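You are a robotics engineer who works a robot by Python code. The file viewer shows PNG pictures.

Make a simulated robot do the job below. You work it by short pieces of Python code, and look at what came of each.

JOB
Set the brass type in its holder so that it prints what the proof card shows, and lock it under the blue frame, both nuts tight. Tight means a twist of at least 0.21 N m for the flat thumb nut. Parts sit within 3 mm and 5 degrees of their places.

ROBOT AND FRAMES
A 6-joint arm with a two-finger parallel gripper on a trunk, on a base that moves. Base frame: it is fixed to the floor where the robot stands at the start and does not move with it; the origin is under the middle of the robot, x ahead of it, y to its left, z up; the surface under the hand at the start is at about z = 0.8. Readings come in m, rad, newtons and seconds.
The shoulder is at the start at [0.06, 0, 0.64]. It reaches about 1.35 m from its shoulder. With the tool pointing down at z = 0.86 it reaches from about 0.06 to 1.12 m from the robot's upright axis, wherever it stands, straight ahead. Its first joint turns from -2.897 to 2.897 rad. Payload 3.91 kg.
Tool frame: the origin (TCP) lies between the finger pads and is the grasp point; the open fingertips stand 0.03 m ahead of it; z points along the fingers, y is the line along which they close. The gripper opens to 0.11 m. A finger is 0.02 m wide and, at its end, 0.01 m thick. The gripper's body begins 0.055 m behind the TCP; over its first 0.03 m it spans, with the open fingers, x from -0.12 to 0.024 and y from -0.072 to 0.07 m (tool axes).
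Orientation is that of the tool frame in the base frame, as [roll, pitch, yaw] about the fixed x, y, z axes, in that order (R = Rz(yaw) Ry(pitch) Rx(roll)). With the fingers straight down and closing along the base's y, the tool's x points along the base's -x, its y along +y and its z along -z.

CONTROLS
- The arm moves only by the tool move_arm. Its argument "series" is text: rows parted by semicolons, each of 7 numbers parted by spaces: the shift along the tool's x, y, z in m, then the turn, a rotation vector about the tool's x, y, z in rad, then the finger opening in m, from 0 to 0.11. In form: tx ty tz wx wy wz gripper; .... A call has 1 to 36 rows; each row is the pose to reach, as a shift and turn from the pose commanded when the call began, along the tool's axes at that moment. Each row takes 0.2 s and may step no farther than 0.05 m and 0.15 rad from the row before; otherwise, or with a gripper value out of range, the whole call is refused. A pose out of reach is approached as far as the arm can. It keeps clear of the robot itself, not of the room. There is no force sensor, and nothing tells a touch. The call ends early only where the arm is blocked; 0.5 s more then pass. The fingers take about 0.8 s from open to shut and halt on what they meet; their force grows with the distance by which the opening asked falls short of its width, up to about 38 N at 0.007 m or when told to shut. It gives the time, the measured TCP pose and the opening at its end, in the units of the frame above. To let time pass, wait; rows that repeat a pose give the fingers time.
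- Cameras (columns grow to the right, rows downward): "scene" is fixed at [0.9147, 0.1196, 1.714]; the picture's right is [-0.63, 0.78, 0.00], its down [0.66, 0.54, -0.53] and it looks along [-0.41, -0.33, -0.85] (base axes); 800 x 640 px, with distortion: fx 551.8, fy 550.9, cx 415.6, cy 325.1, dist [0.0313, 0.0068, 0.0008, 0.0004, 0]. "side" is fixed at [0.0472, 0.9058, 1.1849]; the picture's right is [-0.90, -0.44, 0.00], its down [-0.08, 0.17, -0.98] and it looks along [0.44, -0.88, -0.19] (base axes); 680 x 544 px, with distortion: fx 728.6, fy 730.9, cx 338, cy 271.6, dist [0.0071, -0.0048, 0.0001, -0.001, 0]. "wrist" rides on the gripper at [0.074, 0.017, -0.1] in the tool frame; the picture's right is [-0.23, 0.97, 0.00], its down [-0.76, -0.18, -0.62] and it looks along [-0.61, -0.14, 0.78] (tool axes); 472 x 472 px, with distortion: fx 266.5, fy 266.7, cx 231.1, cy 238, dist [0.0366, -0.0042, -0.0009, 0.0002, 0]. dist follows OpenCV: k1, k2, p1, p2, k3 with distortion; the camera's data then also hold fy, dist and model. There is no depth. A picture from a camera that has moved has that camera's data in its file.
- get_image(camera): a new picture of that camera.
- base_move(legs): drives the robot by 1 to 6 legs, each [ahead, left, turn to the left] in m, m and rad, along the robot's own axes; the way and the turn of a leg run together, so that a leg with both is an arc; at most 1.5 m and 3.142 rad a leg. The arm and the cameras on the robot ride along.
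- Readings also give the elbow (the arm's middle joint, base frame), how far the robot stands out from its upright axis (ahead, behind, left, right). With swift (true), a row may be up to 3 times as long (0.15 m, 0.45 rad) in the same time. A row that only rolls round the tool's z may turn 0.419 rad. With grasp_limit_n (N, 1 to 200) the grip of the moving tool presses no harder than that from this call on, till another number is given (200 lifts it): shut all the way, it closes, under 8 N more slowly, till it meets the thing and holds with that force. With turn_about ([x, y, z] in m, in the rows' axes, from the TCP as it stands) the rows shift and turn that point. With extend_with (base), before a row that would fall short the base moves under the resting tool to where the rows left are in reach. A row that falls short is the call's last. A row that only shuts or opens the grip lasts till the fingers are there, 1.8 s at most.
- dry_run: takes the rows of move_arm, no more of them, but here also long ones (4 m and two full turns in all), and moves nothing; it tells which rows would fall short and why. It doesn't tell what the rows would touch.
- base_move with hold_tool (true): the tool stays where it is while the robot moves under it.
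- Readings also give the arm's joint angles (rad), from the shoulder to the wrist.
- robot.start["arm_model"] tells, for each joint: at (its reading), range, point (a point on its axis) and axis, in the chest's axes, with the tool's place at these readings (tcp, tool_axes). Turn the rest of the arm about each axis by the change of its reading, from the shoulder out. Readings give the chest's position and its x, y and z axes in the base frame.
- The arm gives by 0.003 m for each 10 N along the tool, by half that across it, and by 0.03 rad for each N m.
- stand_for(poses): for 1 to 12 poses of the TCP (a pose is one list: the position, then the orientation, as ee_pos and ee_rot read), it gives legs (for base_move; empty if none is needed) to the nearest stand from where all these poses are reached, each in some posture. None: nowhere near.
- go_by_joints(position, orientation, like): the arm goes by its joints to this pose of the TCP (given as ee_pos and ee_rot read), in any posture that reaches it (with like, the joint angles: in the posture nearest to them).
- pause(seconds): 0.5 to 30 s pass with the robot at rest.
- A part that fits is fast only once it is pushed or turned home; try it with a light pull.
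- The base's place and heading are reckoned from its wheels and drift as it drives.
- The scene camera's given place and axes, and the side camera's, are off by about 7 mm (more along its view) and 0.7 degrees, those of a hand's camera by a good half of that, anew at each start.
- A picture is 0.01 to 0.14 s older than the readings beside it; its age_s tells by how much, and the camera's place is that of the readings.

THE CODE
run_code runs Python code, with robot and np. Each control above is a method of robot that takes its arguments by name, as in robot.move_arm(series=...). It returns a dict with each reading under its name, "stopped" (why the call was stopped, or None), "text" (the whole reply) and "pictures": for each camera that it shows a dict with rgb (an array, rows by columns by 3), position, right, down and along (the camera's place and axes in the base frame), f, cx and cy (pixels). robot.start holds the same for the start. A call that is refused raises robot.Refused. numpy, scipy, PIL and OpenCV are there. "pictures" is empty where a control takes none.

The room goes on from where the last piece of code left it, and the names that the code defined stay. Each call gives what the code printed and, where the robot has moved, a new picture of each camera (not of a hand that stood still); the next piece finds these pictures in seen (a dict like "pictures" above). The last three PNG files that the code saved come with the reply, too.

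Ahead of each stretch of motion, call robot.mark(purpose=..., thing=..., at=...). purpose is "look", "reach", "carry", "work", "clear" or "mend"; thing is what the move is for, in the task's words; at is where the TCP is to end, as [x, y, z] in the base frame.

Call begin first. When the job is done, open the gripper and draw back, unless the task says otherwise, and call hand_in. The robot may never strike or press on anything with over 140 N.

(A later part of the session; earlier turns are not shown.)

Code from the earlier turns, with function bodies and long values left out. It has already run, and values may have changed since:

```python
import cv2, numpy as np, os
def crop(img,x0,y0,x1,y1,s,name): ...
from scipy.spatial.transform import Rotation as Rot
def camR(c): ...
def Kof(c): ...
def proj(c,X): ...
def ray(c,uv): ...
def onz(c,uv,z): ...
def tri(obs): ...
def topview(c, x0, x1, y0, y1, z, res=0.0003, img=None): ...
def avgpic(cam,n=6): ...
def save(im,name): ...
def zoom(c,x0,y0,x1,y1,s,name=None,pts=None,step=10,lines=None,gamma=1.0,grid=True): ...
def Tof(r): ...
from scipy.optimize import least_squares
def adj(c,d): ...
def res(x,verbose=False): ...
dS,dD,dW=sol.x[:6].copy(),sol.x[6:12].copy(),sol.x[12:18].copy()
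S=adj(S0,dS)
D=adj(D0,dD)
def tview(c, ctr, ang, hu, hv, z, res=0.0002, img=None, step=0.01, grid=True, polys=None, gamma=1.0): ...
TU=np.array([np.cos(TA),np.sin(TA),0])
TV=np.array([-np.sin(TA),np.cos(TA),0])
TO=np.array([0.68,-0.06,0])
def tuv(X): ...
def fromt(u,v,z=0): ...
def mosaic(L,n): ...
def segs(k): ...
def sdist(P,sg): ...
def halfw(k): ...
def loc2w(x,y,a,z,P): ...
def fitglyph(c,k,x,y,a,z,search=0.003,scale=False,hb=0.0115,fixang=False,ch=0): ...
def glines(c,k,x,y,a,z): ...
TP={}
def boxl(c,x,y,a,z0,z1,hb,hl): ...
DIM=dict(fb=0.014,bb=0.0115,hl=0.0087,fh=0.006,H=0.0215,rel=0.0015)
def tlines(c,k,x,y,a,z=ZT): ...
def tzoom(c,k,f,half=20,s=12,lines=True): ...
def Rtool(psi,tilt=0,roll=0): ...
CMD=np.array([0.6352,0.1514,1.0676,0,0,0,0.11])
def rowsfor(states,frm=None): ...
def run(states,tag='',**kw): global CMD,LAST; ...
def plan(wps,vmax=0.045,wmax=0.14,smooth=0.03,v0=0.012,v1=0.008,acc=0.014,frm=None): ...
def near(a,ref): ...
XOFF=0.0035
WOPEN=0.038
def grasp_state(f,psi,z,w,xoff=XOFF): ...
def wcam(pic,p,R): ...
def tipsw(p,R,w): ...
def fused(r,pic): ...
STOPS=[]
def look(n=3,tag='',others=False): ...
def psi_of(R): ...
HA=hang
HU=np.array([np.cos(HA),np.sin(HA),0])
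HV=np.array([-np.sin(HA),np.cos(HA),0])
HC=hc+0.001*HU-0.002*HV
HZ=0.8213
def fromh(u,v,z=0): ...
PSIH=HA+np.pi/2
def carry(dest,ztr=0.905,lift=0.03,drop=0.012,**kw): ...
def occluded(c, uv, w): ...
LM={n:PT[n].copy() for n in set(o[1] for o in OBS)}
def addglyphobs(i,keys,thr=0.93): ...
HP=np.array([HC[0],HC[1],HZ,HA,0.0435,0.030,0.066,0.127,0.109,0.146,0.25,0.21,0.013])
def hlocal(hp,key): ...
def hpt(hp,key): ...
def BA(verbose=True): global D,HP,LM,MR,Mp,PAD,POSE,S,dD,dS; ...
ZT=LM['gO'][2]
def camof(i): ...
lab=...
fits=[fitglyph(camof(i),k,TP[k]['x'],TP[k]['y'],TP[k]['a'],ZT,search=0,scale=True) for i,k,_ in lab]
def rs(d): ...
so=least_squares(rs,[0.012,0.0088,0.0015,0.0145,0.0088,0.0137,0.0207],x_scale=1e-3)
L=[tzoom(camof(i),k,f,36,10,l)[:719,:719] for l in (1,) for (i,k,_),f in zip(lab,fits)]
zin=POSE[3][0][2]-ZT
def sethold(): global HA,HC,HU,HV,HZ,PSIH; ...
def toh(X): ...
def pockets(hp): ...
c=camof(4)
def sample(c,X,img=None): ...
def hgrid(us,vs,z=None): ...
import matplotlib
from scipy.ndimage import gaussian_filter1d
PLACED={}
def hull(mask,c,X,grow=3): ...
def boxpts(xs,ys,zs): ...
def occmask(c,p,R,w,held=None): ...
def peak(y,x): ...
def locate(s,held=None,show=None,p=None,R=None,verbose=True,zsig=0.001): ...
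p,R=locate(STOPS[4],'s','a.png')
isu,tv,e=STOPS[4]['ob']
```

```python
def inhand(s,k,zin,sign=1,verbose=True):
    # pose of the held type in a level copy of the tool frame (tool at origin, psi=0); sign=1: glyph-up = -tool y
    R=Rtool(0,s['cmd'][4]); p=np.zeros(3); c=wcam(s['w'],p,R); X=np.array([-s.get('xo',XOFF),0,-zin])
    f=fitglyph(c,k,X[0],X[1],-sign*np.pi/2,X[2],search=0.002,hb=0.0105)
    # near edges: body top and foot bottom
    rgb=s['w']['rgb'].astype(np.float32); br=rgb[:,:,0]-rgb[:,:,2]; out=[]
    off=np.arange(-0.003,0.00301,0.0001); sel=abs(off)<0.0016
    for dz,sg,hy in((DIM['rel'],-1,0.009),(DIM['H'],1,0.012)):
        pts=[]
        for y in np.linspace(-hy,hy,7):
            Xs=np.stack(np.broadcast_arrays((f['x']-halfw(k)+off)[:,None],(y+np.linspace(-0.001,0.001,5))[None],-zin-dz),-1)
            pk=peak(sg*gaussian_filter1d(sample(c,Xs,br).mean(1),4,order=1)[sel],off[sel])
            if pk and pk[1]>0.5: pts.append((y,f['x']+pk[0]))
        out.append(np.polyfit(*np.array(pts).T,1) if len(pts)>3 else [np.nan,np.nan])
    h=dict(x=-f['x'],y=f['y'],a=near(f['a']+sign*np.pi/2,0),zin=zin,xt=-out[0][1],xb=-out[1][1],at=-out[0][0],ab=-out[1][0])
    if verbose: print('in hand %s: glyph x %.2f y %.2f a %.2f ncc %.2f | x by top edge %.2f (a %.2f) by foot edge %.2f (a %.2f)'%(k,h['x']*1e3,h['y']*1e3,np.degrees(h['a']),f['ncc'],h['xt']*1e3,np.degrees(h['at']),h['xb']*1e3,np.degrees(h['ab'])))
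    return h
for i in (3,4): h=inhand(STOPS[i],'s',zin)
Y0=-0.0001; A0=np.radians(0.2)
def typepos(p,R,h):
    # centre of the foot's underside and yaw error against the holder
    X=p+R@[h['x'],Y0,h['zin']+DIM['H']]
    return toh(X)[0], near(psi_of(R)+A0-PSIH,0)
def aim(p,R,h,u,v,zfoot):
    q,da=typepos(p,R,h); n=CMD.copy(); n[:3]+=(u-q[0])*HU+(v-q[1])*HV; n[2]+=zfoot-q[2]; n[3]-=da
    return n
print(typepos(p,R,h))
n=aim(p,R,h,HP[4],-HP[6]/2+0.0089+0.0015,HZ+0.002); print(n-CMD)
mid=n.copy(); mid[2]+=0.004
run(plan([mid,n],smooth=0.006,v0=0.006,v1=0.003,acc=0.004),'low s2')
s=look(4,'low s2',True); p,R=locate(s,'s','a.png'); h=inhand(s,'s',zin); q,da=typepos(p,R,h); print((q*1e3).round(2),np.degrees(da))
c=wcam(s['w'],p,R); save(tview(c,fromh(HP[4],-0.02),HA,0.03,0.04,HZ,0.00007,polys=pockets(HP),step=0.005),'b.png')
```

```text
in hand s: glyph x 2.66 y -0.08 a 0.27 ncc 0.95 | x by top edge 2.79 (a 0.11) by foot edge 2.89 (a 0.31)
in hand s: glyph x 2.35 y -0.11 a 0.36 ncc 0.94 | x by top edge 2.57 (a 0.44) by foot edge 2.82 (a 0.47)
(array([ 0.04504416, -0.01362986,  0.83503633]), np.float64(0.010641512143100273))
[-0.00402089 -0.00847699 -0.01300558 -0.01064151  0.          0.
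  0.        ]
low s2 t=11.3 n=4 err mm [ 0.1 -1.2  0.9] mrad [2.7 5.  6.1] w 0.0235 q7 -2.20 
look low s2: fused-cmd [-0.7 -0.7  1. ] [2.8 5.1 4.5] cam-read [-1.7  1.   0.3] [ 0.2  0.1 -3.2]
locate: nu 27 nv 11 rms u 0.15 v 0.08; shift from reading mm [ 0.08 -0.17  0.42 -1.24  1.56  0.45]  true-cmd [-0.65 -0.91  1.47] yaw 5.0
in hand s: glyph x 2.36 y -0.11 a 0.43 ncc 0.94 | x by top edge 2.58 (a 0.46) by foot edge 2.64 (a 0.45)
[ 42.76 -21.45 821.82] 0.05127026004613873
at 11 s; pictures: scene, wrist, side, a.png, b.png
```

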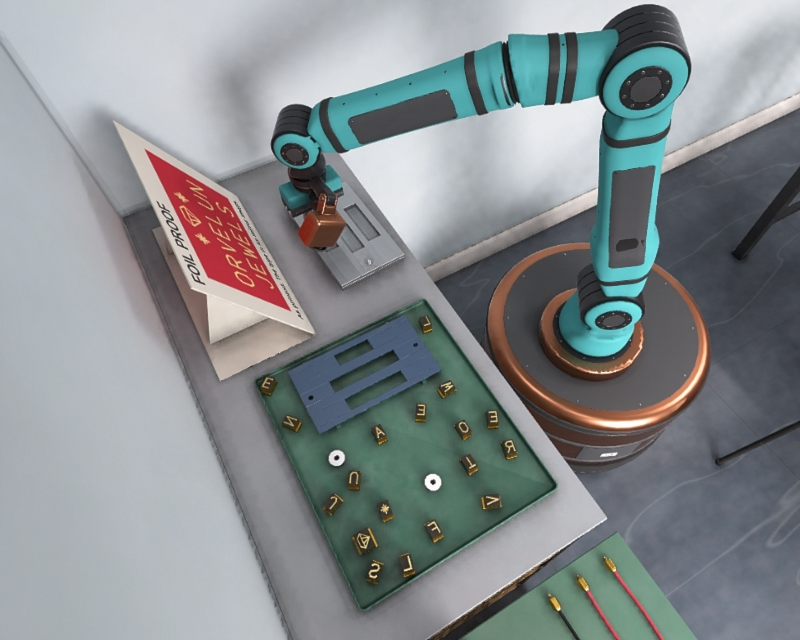

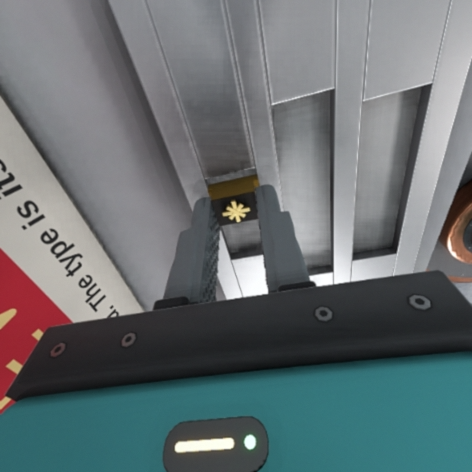

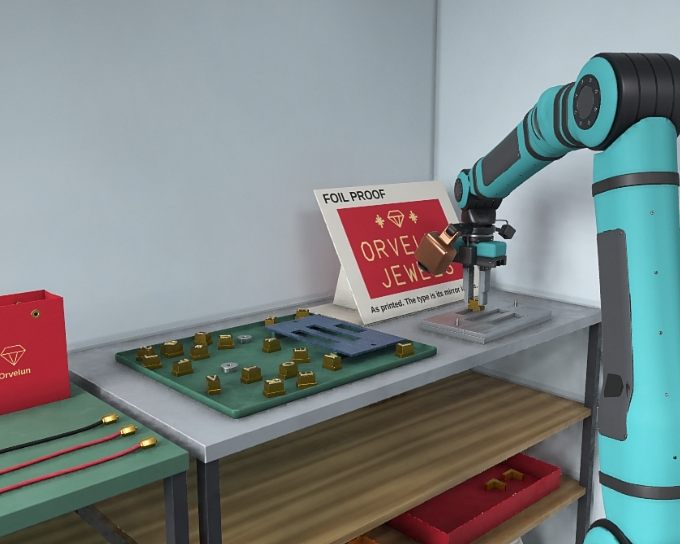

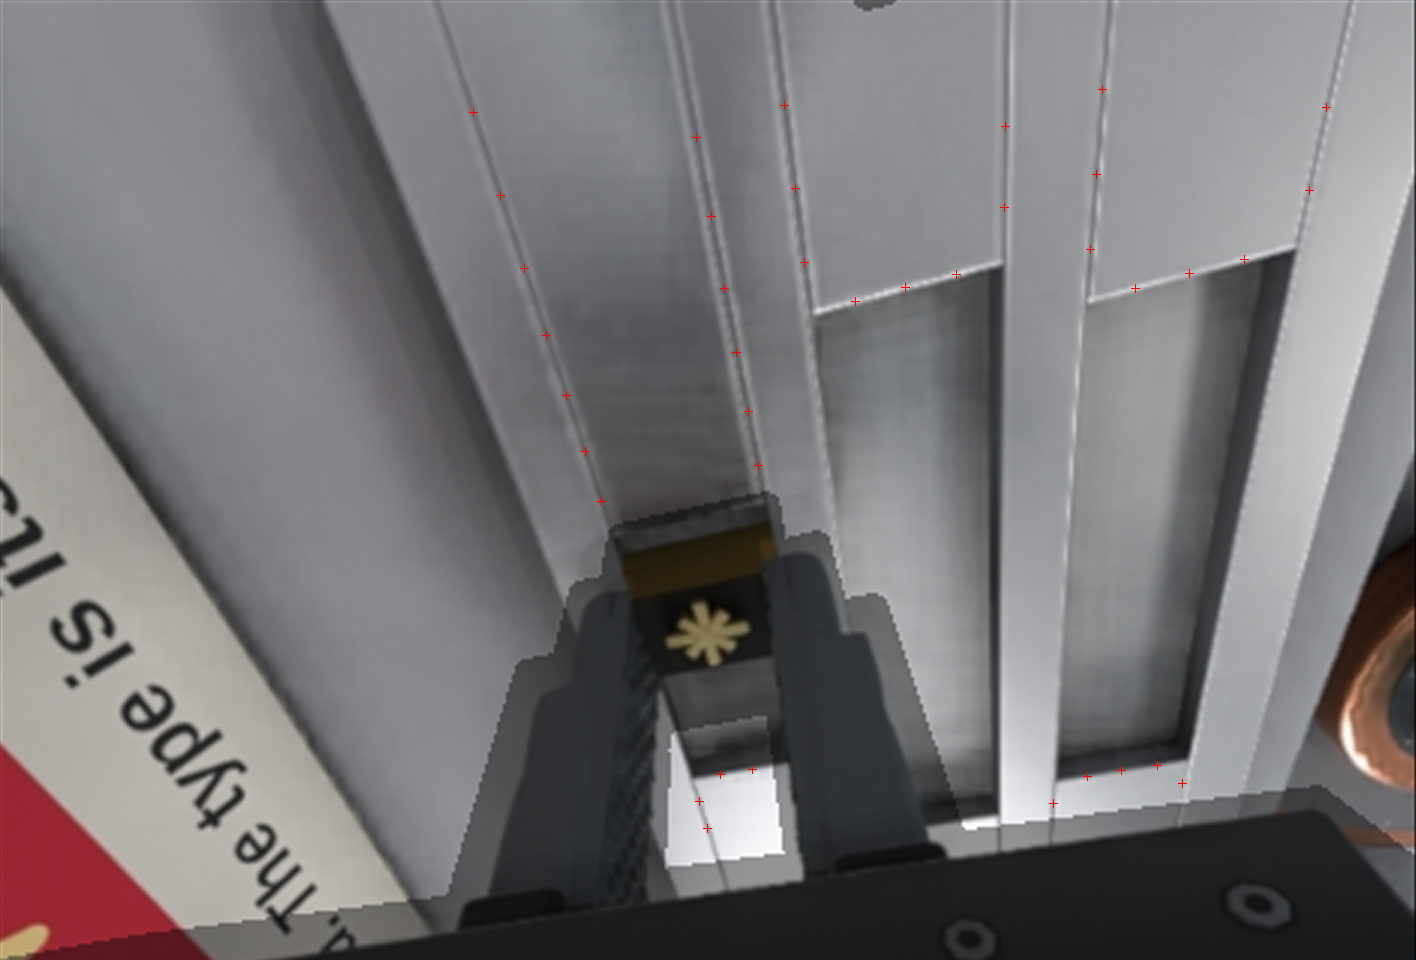

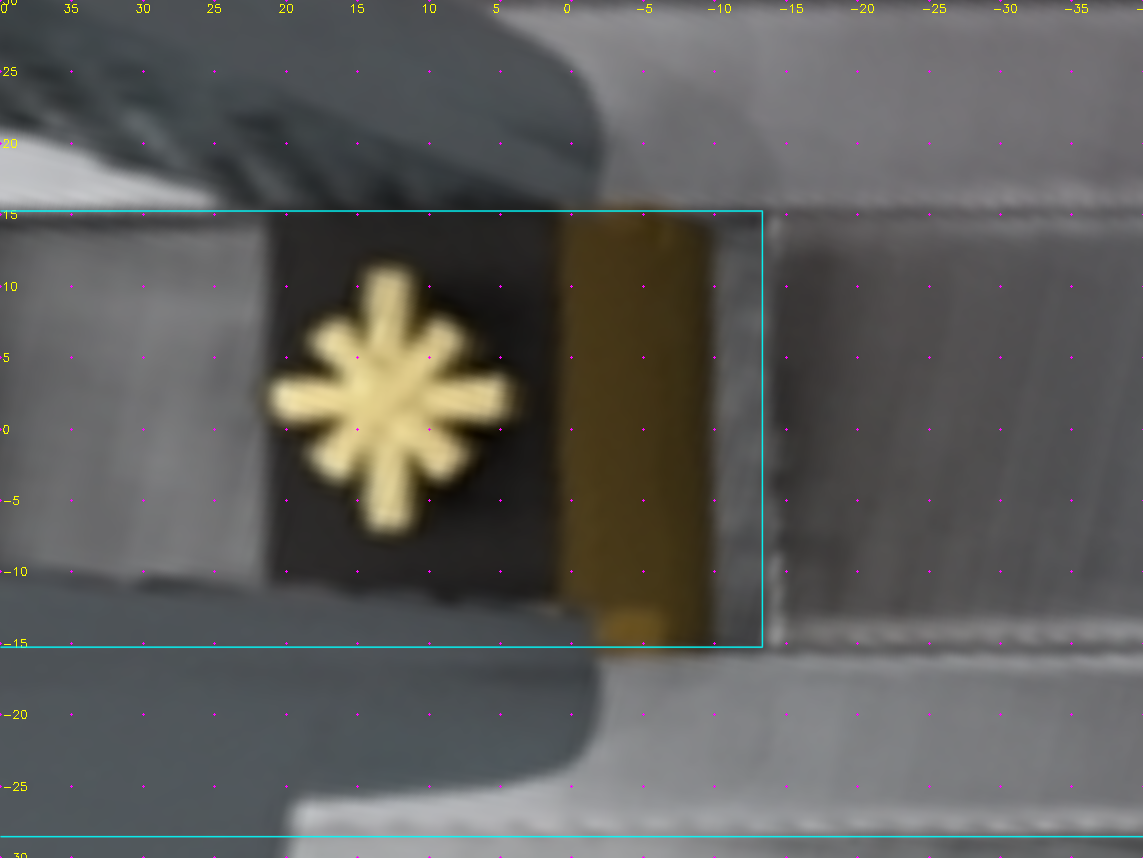

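```python
def meas(k,zin,tag,n=3,show=True,others=False,sign=1):
    s=look(n,tag,others); p,R=locate(s,k); h=inhand(s,k,zin,sign); q,da=typepos(p,R,h)
    print('TYPE u %.2f v %.2f foot above rim %.2f yaw %.2f; joints'%(q[0]*1e3,q[1]*1e3,(q[2]-HZ)*1e3,np.degrees(da)),s['r']['joint angles'])
    if show:
        c=wcam(s['w'],p,R); save(tview(c,fromh(round(q[0]/HP[4])*HP[4],q[1]),HA,0.03,0.045,HZ,0.00008,polys=pockets(HP),step=0.005,gamma=0.7),'b.png')
    return s,p,R,h,q,da
n=aim(p,R,h,HP[4],-HP[6]/2+0.0089+0.002,HZ+0.0008); print(n-CMD)
run([n],'fine s2')
s,p,R,h,q,da=meas('s',zin,'fine s2')
```

```text
[ 0.0006876  -0.00124298 -0.00098664 -0.00089483  0.          0.
  0.        ]
fine s2 t=11.8 n=1 err mm [-2.1 -0.3  1.5] mrad [4.6 4.4 7. ] w 0.0235 q7 -2.20 
look fine s2: fused-cmd [-1.7 -0.   1.4] [3.8 4.3 5.5] cam-read [ 0.7  0.5 -0.3] [-1.6 -0.1 -2.9]
locate: nu 23 nv 10 rms u 0.06 v 0.06; shift from reading mm [ 0.62 -1.04  0.16 -2.06  1.4  -0.29]  true-cmd [-1.12 -1.09  1.51] yaw 5.2
in hand s: glyph x 2.36 y -0.11 a 0.42 ncc 0.94 | x by top edge 2.60 (a 0.37) by foot edge 2.63 (a 0.43)
TYPE u 43.44 v -22.72 foot above rim 0.84 yaw 0.02; joints [0.944, 0.138, 0.0, 1.796, -0.002, 1.21, -2.203]
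at 12 s; pictures: scene, wrist, side, b.png
```

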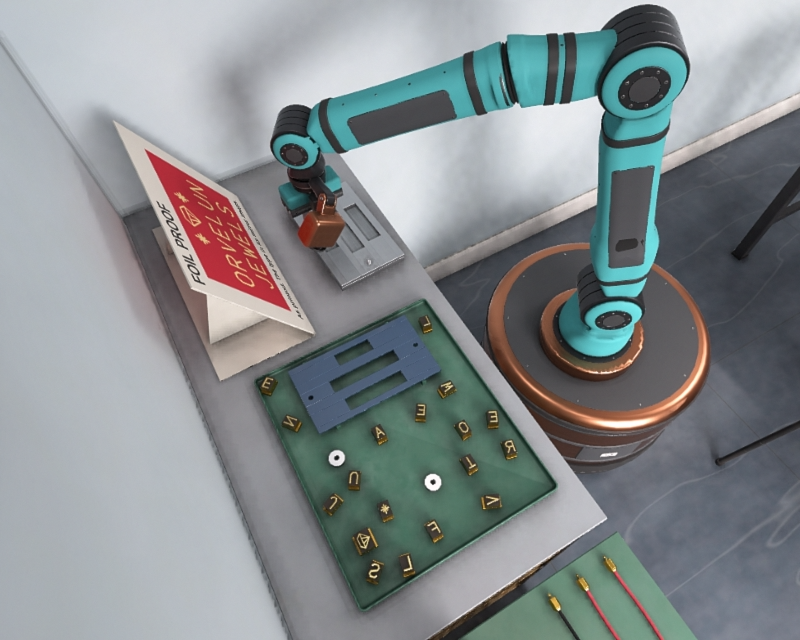

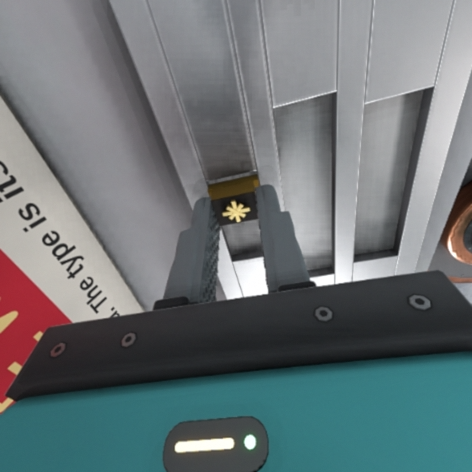

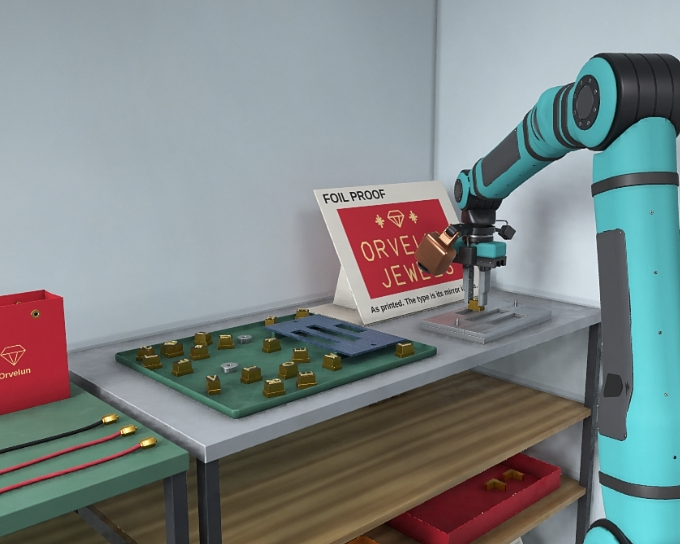

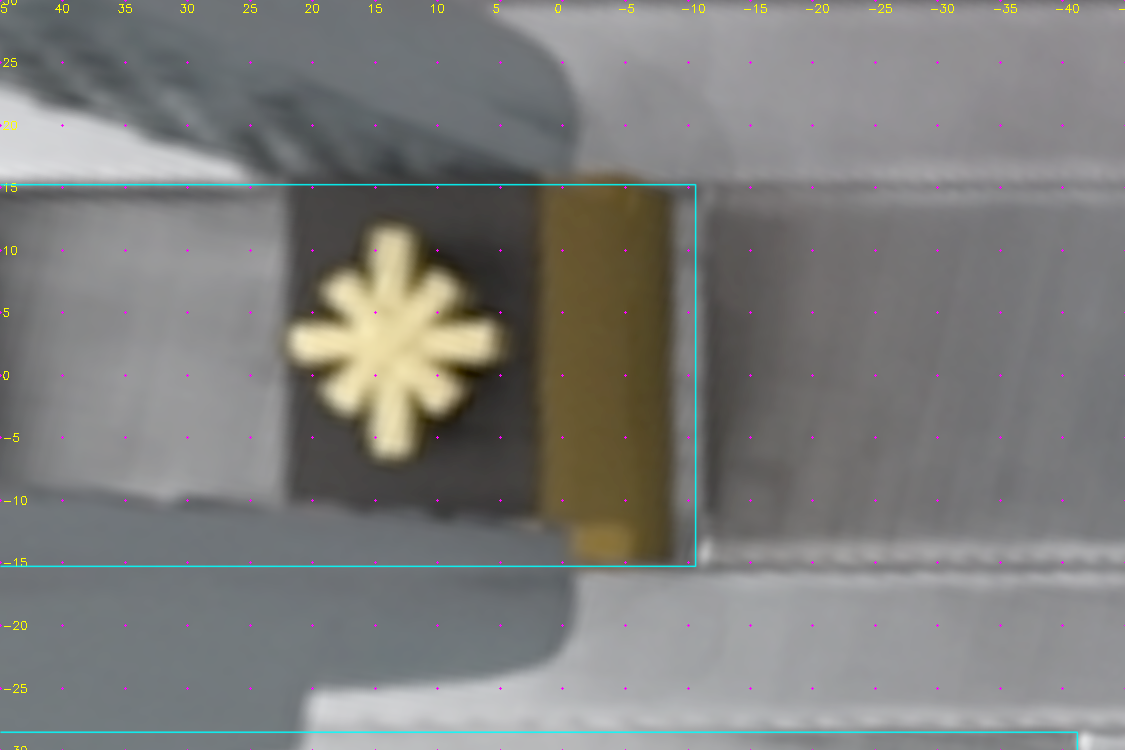

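```python
n=aim(p,R,h,HP[4]+0.0001,q[1],HZ+0.0005); n2=n.copy(); n2[2]-=0.002; n3=n.copy(); n3[2]-=0.0045
run([n,n2,n3],'in s2')
s,p,R,h,q,da=meas('s',zin,'in s2')
```

```text
in s2 t=12.8 n=3 err mm [-1.3 -1.2 -0.5] mrad [2.7 5.  7.3] w 0.0235 q7 -2.20 
look in s2: fused-cmd [-1.2 -0.6  0. ] [2.8 4.5 6.3] cam-read [0.2 1.  0.9] [ 0.3 -1.  -2. ]
locate: nu 22 nv 10 rms u 0.07 v 0.06; shift from reading mm [ 0.33 -0.87  1.01 -1.68  1.12 -1.46]  true-cmd [-0.91 -1.51  1.01] yaw 4.8
in hand s: glyph x 2.36 y -0.11 a 0.39 ncc 0.93 | x by top edge 2.58 (a -0.01) by foot edge 1.90 (a 0.04)
TYPE u 44.24 v -23.08 foot above rim -4.50 yaw -0.02; joints [0.942, 0.141, 0.0, 1.801, -0.002, 1.199, -2.201]
at 13 s; pictures: scene, wrist, side, b.png
```

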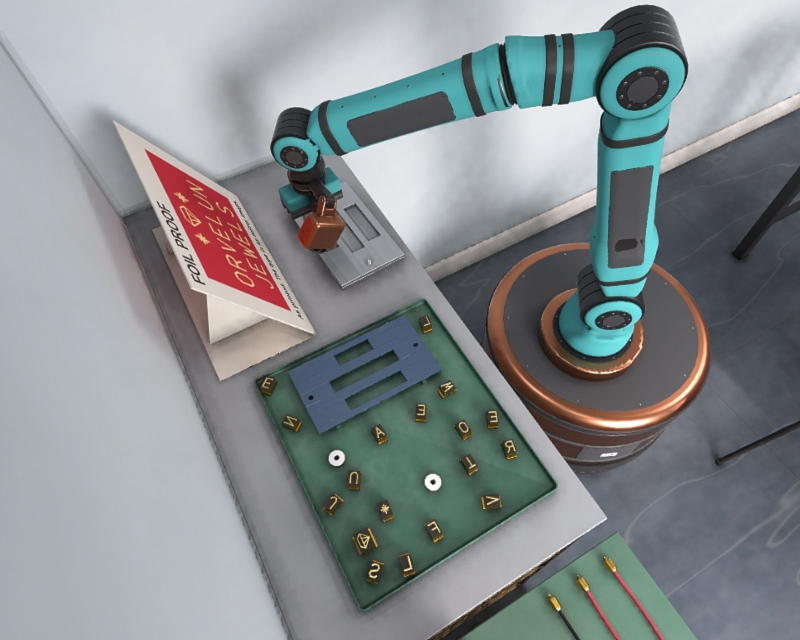

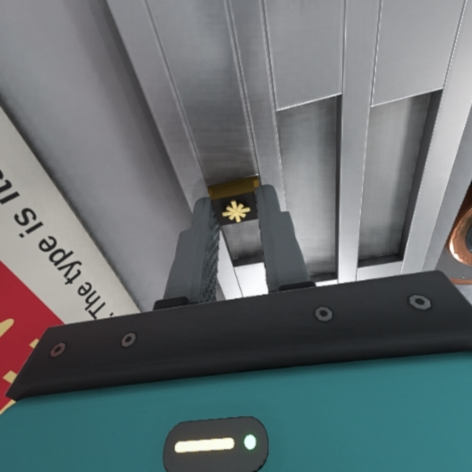

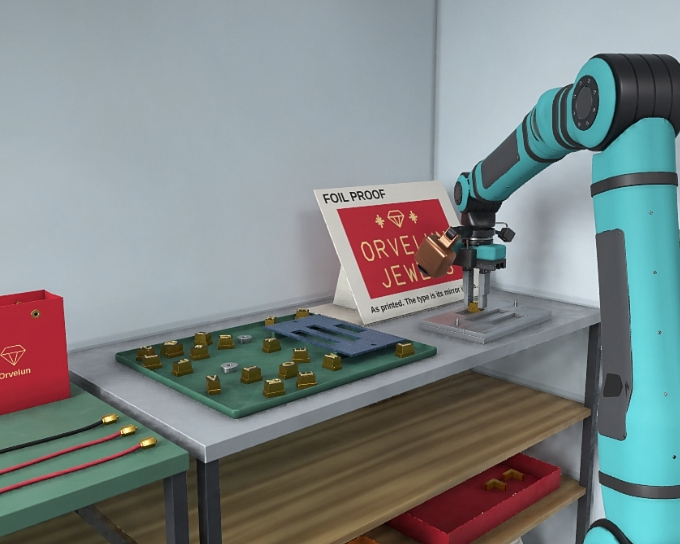

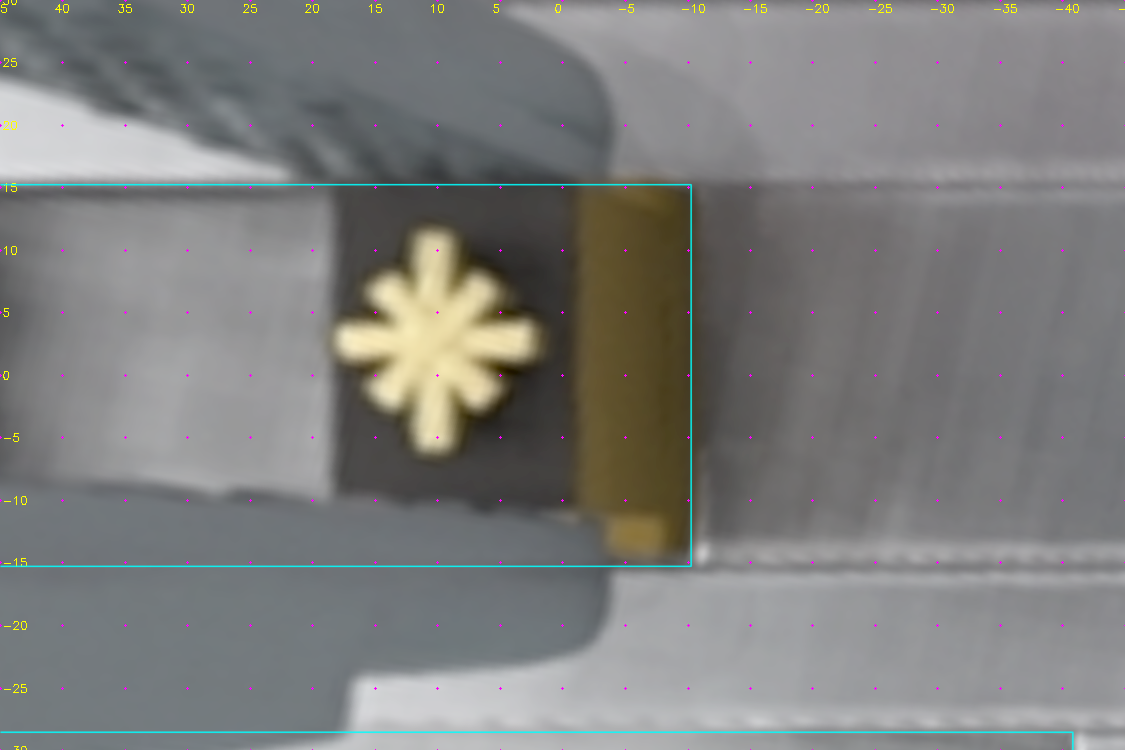

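```python
n=aim(p,R,h,HP[4]+0.0001,-HP[6]/2+0.0089-0.0005,HZ-0.0052); n2=n.copy(); n2[2]-=0.002
run([n,n2],'seat s2')
s,p,R,h,q,da=meas('s',zin,'seat s2',others=True)
zoom(adj(s['D'],dD),450,285,500,325,22,'a.png',step=5)
```

```text
seat s2 t=13.6 n=2 err mm [-1.4 -0.3  1.6] mrad [4.  2.5 6.9] w 0.0235 q7 -2.20 
look seat s2: fused-cmd [-1.4 -0.1  1.8] [3.2 1.9 5.1] cam-read [0.1 0.4 0.4] [-1.5 -1.1 -3.6]
locate: nu 23 nv 8 rms u 0.07 v 0.07; shift from reading mm [ 0.33 -0.82  0.39 -1.52  2.43 -0.96]  true-cmd [-1.04 -0.91  2.23] yaw 4.1
in hand s: glyph x 2.36 y -0.11 a 0.30 ncc 0.91 | x by top edge 2.61 (a 0.27) by foot edge nan (a nan)
TYPE u 43.63 v -24.36 foot above rim -5.99 yaw -0.04; joints [0.946, 0.143, 0.0, 1.803, 0.0, 1.197, -2.204]
at 14 s; pictures: scene, wrist, side, b.png, a.png
```

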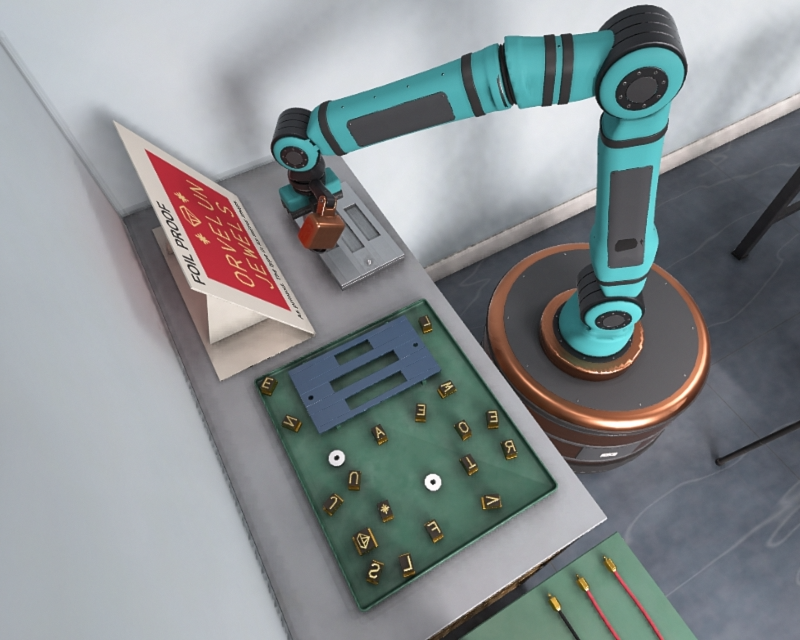

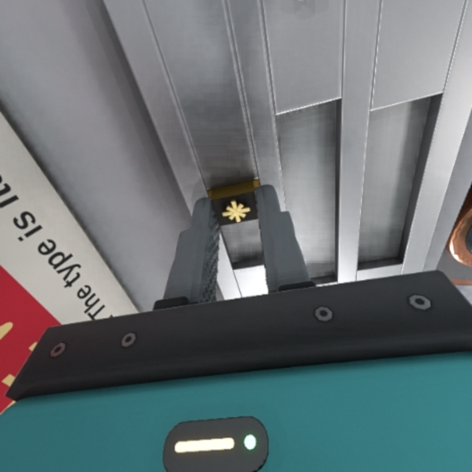

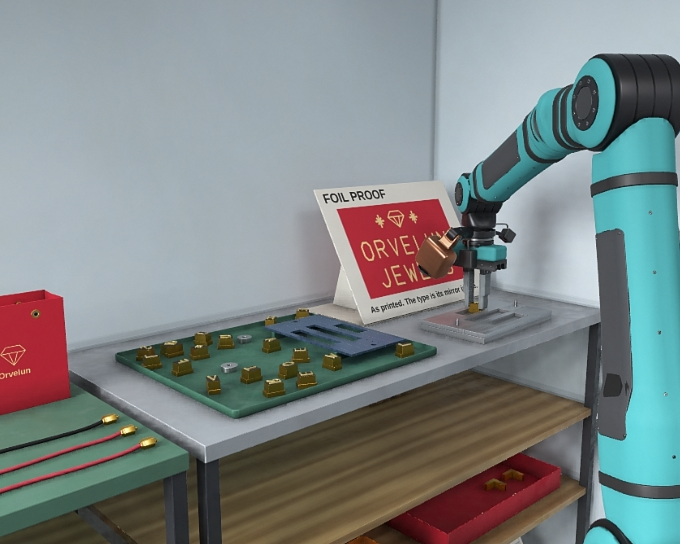

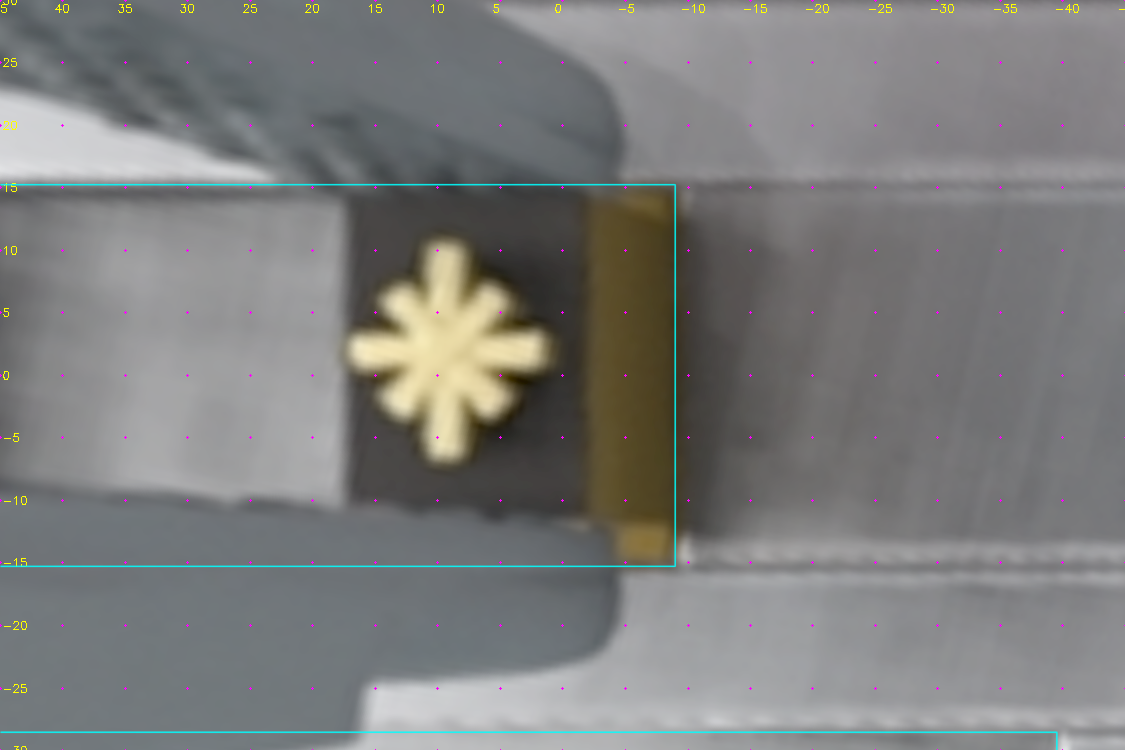

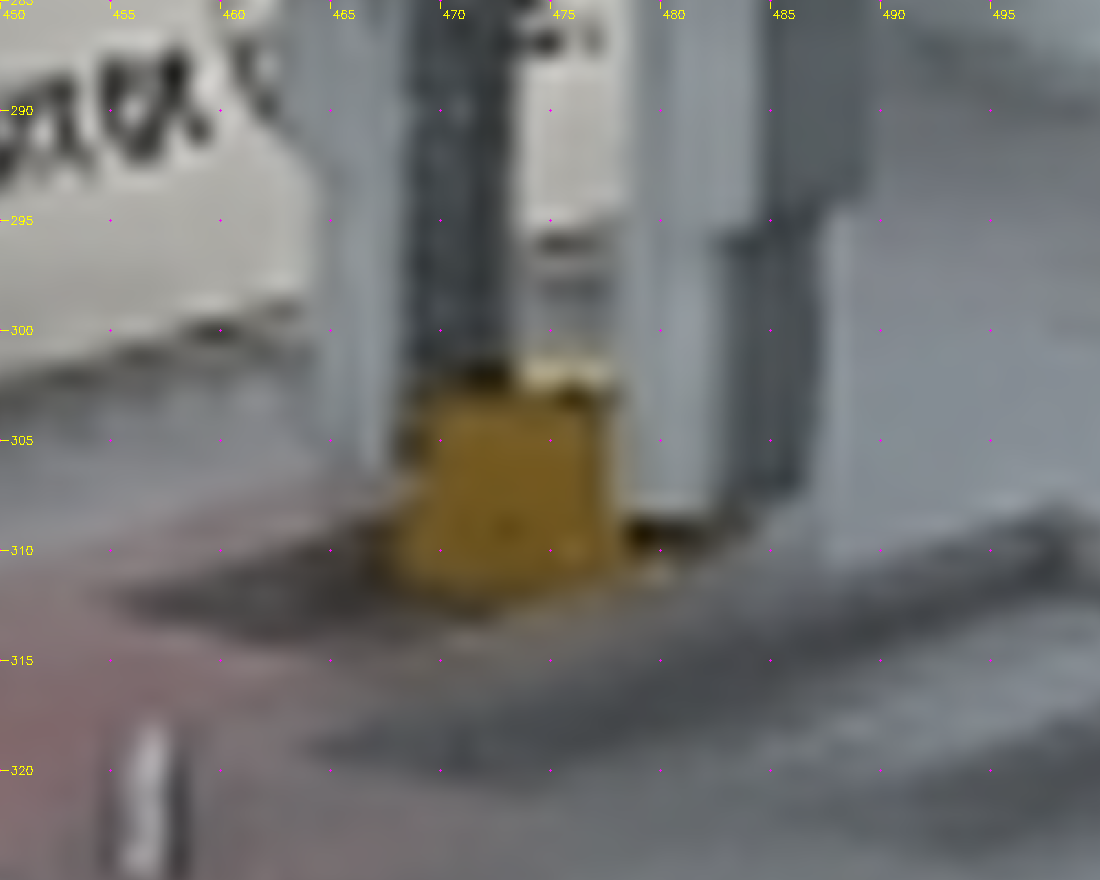

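```python
PDEP=0.006
HB=dict(body=((-0.026,0.026),(-0.075,0.075),(-0.052,-0.098)),
        cop=((-0.135,-0.06),(-0.05,0.05),(-0.05,-0.15)),
        cam=((0.06,0.105),(-0.003,0.042),(-0.088,-0.135)),
        wr=((-0.045,0.045),(-0.045,0.045),(-0.098,-0.16)))
def boxedges(c,p,R,b):
    P=boxpts(*b)@R.T+p; E=[(i,j) for i in range(8) for j in range(i) if bin(i^j).count('1')==1]
    return [proj(c,P[[i,j]]) for i,j in E]
def circ(c,p,R,ctr,ax1,ax2,r): t=np.linspace(0,2*np.pi,40); return proj(c,ctr+r*(np.cos(t)[:,None]*ax1+np.sin(t)[:,None]*ax2))
def handlines(c,s):
    p,R=s['p'],s['R']; L=sum([boxedges(c,p,R,b) for b in HB.values()],[])
    w=p-R[:,2]*0.205; rad=np.r_[(w-[0.06,0,0])[:2],0]; rad/=np.linalg.norm(rad); tg=np.array([-rad[1],rad[0],0])
    return L+[circ(c,p,R,w+tg*d,rad,np.array([0,0,1.]),0.047) for d in(-0.05,0.05)]
s0=STOPS[0]; s1=STOPS[1]; s4=STOPS[4]
save(np.hstack([zoom(s0['D'],100,10,270,270,4,lines=handlines(D,s0)),zoom(s1['D'],130,150,310,410,4,lines=handlines(D,s1))]),'a.png')
save(np.hstack([zoom(s0['S'],480,320,730,560,3,lines=handlines(S,s0)),zoom(s4['S'],230,60,420,300,3,lines=handlines(S,s4))]),'b.png')
zoom(s4['D'],400,140,540,320,6,'c.png',lines=handlines(D,s4))
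for n_,s_,d_ in [('cardTL',(191.5,289),(313.5,190)),('cardTR',(113,120),(442,180.5)),('cardBL',(314.5,333.5),(364,324)),('cardBR',(236,195),(487.5,292))]:
    X,e=tri([(S,s_),(D,d_)]); print(n_,X.round(4),tuv(X),e)
print(tuv(onz(S,[(121.5,217),(328.5,140),(197,398)],0.80)))
print({k:tuv([f['x'],f['y'],0])[0,:2].tolist()+[round(np.degrees(f['a']),1)] for k,f in TP.items()})
```

```text
cardTL [ 0.7684 -0.4232  1.0628] [[ 0.21   -0.3092  1.0628]] [array([ 0.1, -0.9]), array([-0.6,  0.3])]
cardTR [ 0.6214 -0.821   1.0631] [[ 0.2116 -0.7333  1.0631]] [array([ 0., -0.]), array([-0.1,  0. ])]
cardBL [ 0.628  -0.3741  0.8052] [[ 0.0613 -0.3124  0.8052]] [array([ 0. , -0.1]), array([-0.1,  0. ])]
cardBR [ 0.482  -0.7666  0.807 ] [[ 0.062  -0.7312  0.807 ]] [array([-0. ,  0.4]), array([ 0.2, -0.2])]
[[ 0.3004 -0.8014  0.8   ]
 [-0.1998 -0.8017  0.8   ]
 [ 0.2981 -0.2984  0.8   ]]
{'S': [0.1571, 0.1164, np.float64(22.9)], 'D': [0.1508, 0.0709, np.float64(-22.1)], 'J': [0.1689, -0.0039, np.float64(1.5)], 'N': [0.172, -0.1628, np.float64(-72.0)], 'Ec': [0.178, -0.2492, np.float64(20.2)], 'Ll': [0.1119, 0.1315, np.float64(-123.7)], 's1': [0.1017, 0.0465, np.float64(-118.4)], 'U': [0.1219, -0.0211, np.float64(37.0)], 'F': [0.0511, 0.1102, np.float64(-111.3)], 'A': [0.051, -0.0692, np.float64(-109.9)], 'Em': [-0.0305, -0.0677, np.float64(-144.9)], 'V': [-0.0508, 0.1193, np.float64(-45.0)], 'T': [-0.0527, 0.0506, np.float64(69.4)], 'O': [-0.0767, -0.0044, np.float64(-110.7)], 'W': [-0.0931, -0.0828, np.float64(-19.6)], 'R': [-0.1246, 0.0623, np.float64(-125.6)], 'En': [-0.1306, 0.0046, np.float64(-137.0)], 'Lr': [-0.1287, -0.2198, np.float64(-118.4)], 's2': [-0.1123, 0.1264, np.float64(-72.9)]}
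at 14 s; pictures: a.png, b.png, c.png
```

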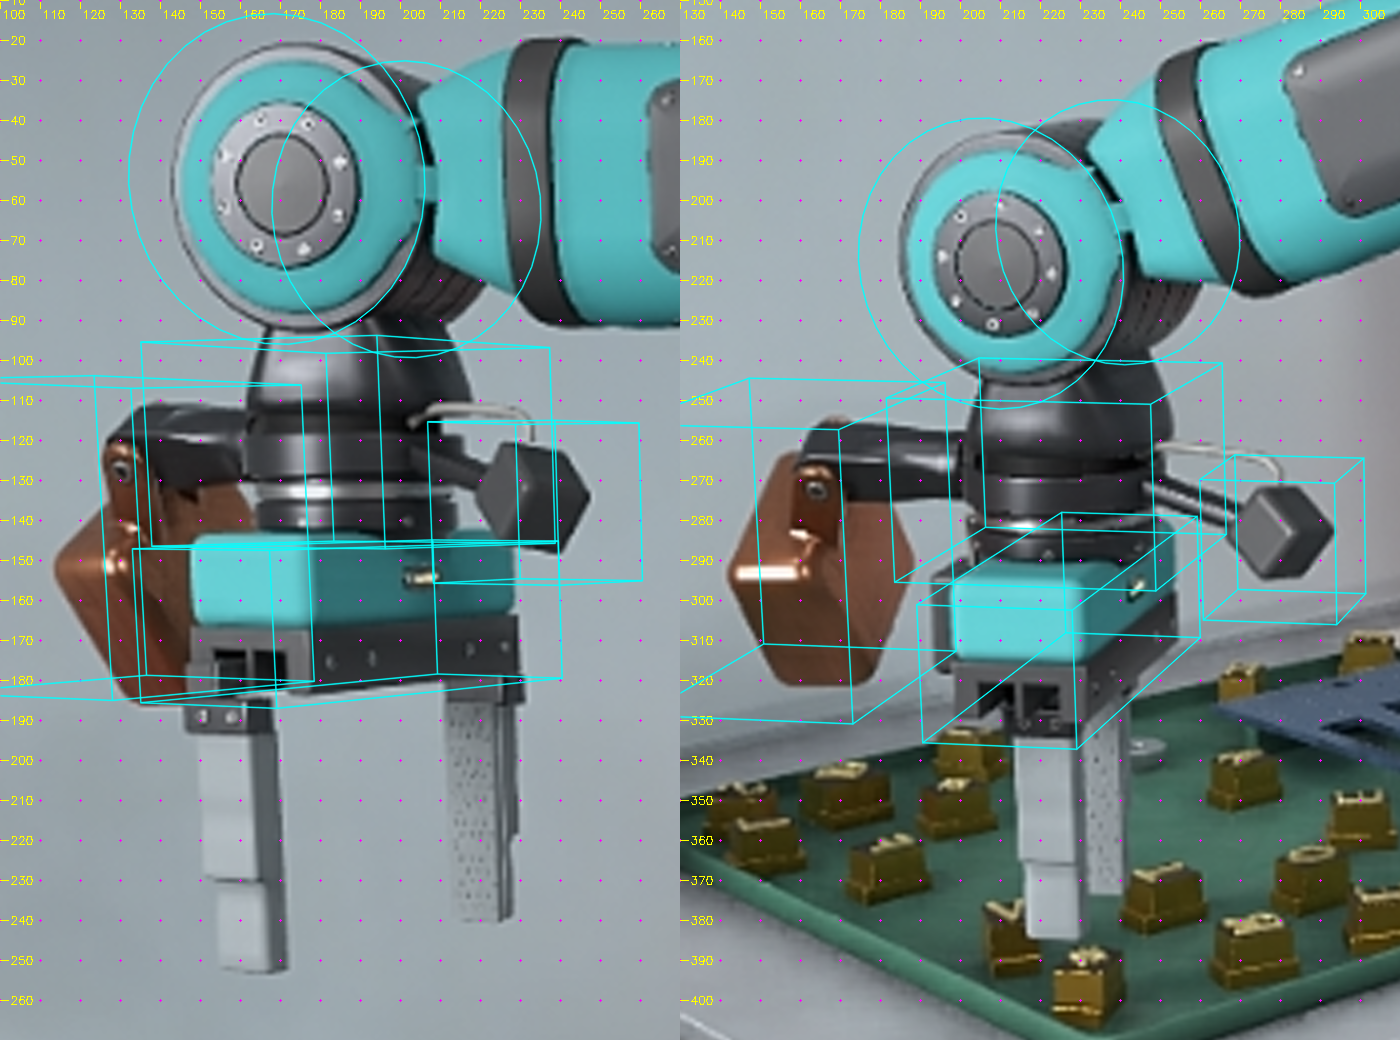

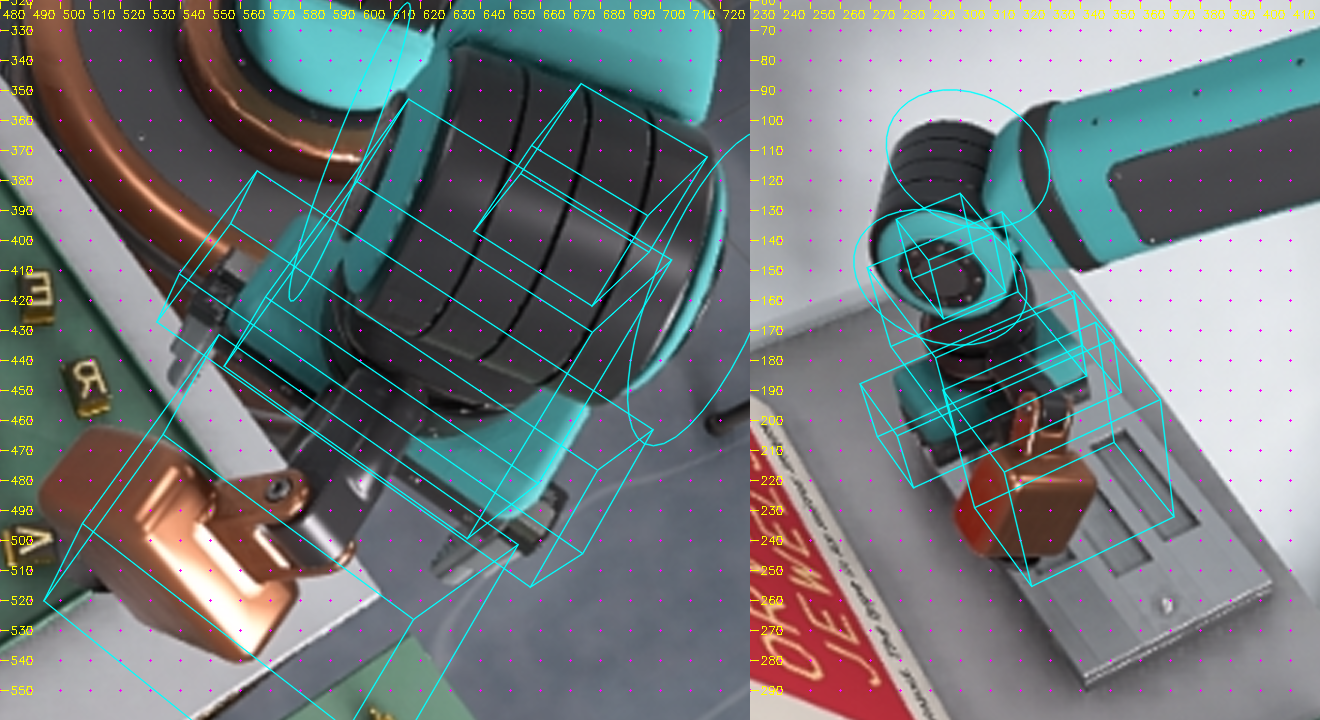

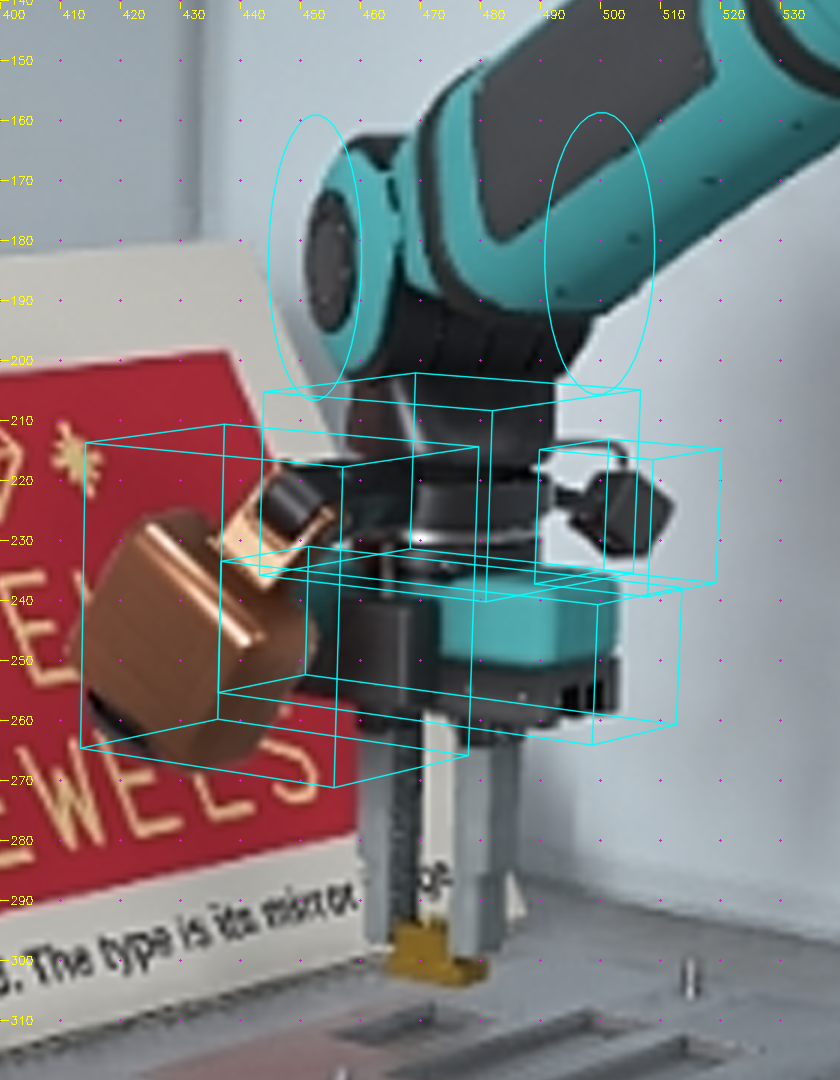

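```python
HB=dict(body=((-0.025,0.025),(-0.064,0.064),(-0.045,-0.1)),cop=((-0.125,-0.045),(-0.072,0.03),(-0.05,-0.15)),cam=((0.06,0.102),(-0.003,0.04),(-0.088,-0.135)),wr=((-0.035,0.06),(-0.035,0.035),(-0.098,-0.165)))
HPTS={k:boxpts(*[np.linspace(a,b,9) for a,b in v]) for k,v in HB.items()}
def tuv_(X): X=np.atleast_2d(X)-TO; return np.c_[X@TU,X@TV,X[:,2]]
def clearance(st):
    R=Rtool(*st[3:6]); p=st[:3]; P={k:v@R.T+p for k,v in HPTS.items()}
    w=p-R[:,2]*0.205; rad=np.r_[(w-[0.06,0,0])[:2],0]; rad/=np.linalg.norm(rad); tg=np.array([-rad[1],rad[0],0])
    t=np.linspace(0,2*np.pi,16); P['wj']=np.vstack([w+tg*d+0.042*(np.cos(t)[:,None]*rad+np.sin(t)[:,None]*[0,0,1.]) for d in(-0.048,0,0.048)])
    best=(9,'')
    a=np.array([0.0615,0.805]); b=np.array([0.211,1.063]); d=(b-a)
    for k,X in P.items():
        T=tuv_(X); uz=T[:,[0,2]]; tt=np.clip((uz-a)@d/(d@d),0,1); du=np.linalg.norm(uz-a-tt[:,None]*d,axis=1)
        dv=np.maximum(0,np.maximum(T[:,1]+0.309,-0.733-T[:,1]))
        for val,nm in((np.hypot(du,dv).min(),'card'),((0.299-T[:,0]).min(),'back wall'),((T[:,1]+0.80).min(),'right wall')):
            if val<best[0]: best=(val,k+'-'+nm)
    return best
def check(st,need=0.012):
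    A=np.array([CMD]+list(st)); L=[clearance(A[i]+(A[i+1]-A[i])*t) for i in range(len(A)-1) for t in(0.33,0.67,1)]
    b=min(L); dr=robot.dry_run(series=rowsfor(st))['text']
    print('rows %d, least clearance %.0f mm (%s); %s'%(len(st),b[0]*1e3,b[1],dr)); assert b[0]>need and 'every row is in reach' in dr
def transit(dest,ztr=0.905,lift=0.028,drop=0.012,via=None,**kw):
    a=CMD.copy(); a[2]+=lift
    d=np.array(dest,float); e=d.copy(); e[2]+=drop
    if via is None:
        b=a+(e-a)*0.12; b[2]=max(ztr,b[2]); c=a+(e-a)*0.9; c[2]=max(ztr,c[2]); c[6]=d[6]; via=[b,c]
    return plan([a]+via+[e,d],**kw)
OFFT=np.array([-0.0013,0.0,0.0017])   # true minus commanded, over the tray
ZG=ZT+0.020; ZH=ZT+0.040
NAME={'s':'star','D':'diamond'}
def nm(k): return 'brass type: '+NAME.get(k[0],k[0])
def release(k,w=0.032):
    robot.mark(purpose='clear',thing=nm(k),at=list(CMD[:3]+[0,0,0.028]))
    o=CMD.copy(); o[6]=w; run([o],'open '+k)
def xo(k): return 0.0 if k[0]=='D' else XOFF
def goto_type(k,psi=None,via=None,w=WOPEN,**kw):
    f=TP[k]
    if psi is None: psi=near(f['a']+np.pi/2,np.radians(40))
    h=grasp_state(f,psi,ZH,w,xo(k)); h[:3]-=OFFT
    st=transit(h,via=via,**kw); check(st)
    robot.mark(purpose='reach',thing=nm(k),at=list(grasp_state(f,psi,ZG,w,xo(k))[:3]))
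    run(st,'hover '+k)
def see_type(k,n=2,show=True):
    s=look(n,'hover '+k); c=wcam(s['w'],s['p'],s['R']); f=TP[k]
    g=fitglyph(c,k,f['x'],f['y'],f['a'],ZT,search=0.003,scale=True)
    print(k,'seen off by mm',round((g['x']-f['x'])*1e3,2),round((g['y']-f['y'])*1e3,2),'deg',round(np.degrees(g['a']-f['a']),2),'sc %.3f ncc %.2f'%(g['sc'],g['ncc']))
    if show: zoom(c,150,130,330,270,6,'a.png',lines=tlines(c,k,g['x'],g['y'],g['a'],ZT),gamma=0.75,grid=False)
    return s,g
release('s2')
s=look(3,'open s2'); p,R=locate(s,'s'); c=wcam(s['w'],p,R); X=fromh(HP[4],-0.0244)
ZTH=HZ-PDEP+DIM['H']
f=fitglyph(c,'s',X[0],X[1],HA,ZTH,search=0.001); q=toh([f['x'],f['y'],0])[0]; print('star at',(q*1e3).round(2),np.degrees(f['a']-HA)); PLACED['s2']=(q[0],q[1])
goto_type('D')
s,g=see_type('D')
```

```text
open s2 t=14.2 n=1 err mm [-1.1 -0.2  1.5] mrad [-4.  -2.5 -3.1] w 0.0324 q7 -2.19 
look open s2: fused-cmd [-0.8 -0.2  1.6] [-3.4 -0.6 -4.7] cam-read [0.8 0.  0.1] [ 1.2  3.7 -3.2]
locate: nu 23 nv 8 rms u 0.07 v 0.05; shift from reading mm [-0.03 -0.69  0.5  -1.57  1.36 -0.64]  true-cmd [-0.78 -0.88  2.07] yaw -5.4
star at [ 43.73 -25.29   0.  ] -0.06274863687423471
rows 18, least clearance 42 mm (body-card); every row is in reach
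hover D t=18.9 n=18 err mm [-1.1 -1.3  2.5] mrad [-0.3  1.9  2.4] w 0.0373 q7 -1.25 
look hover D: fused-cmd [-1.3 -1.4  2.3] [-0.2  1.2  2.1] cam-read [-0.4 -0.1 -0.4] [ 0.2 -1.3 -0.6]
D seen off by mm 0.24 -0.41 deg -0.11 sc 1.038 ncc 0.90
at 19 s; pictures: scene, wrist, side, a.png
```

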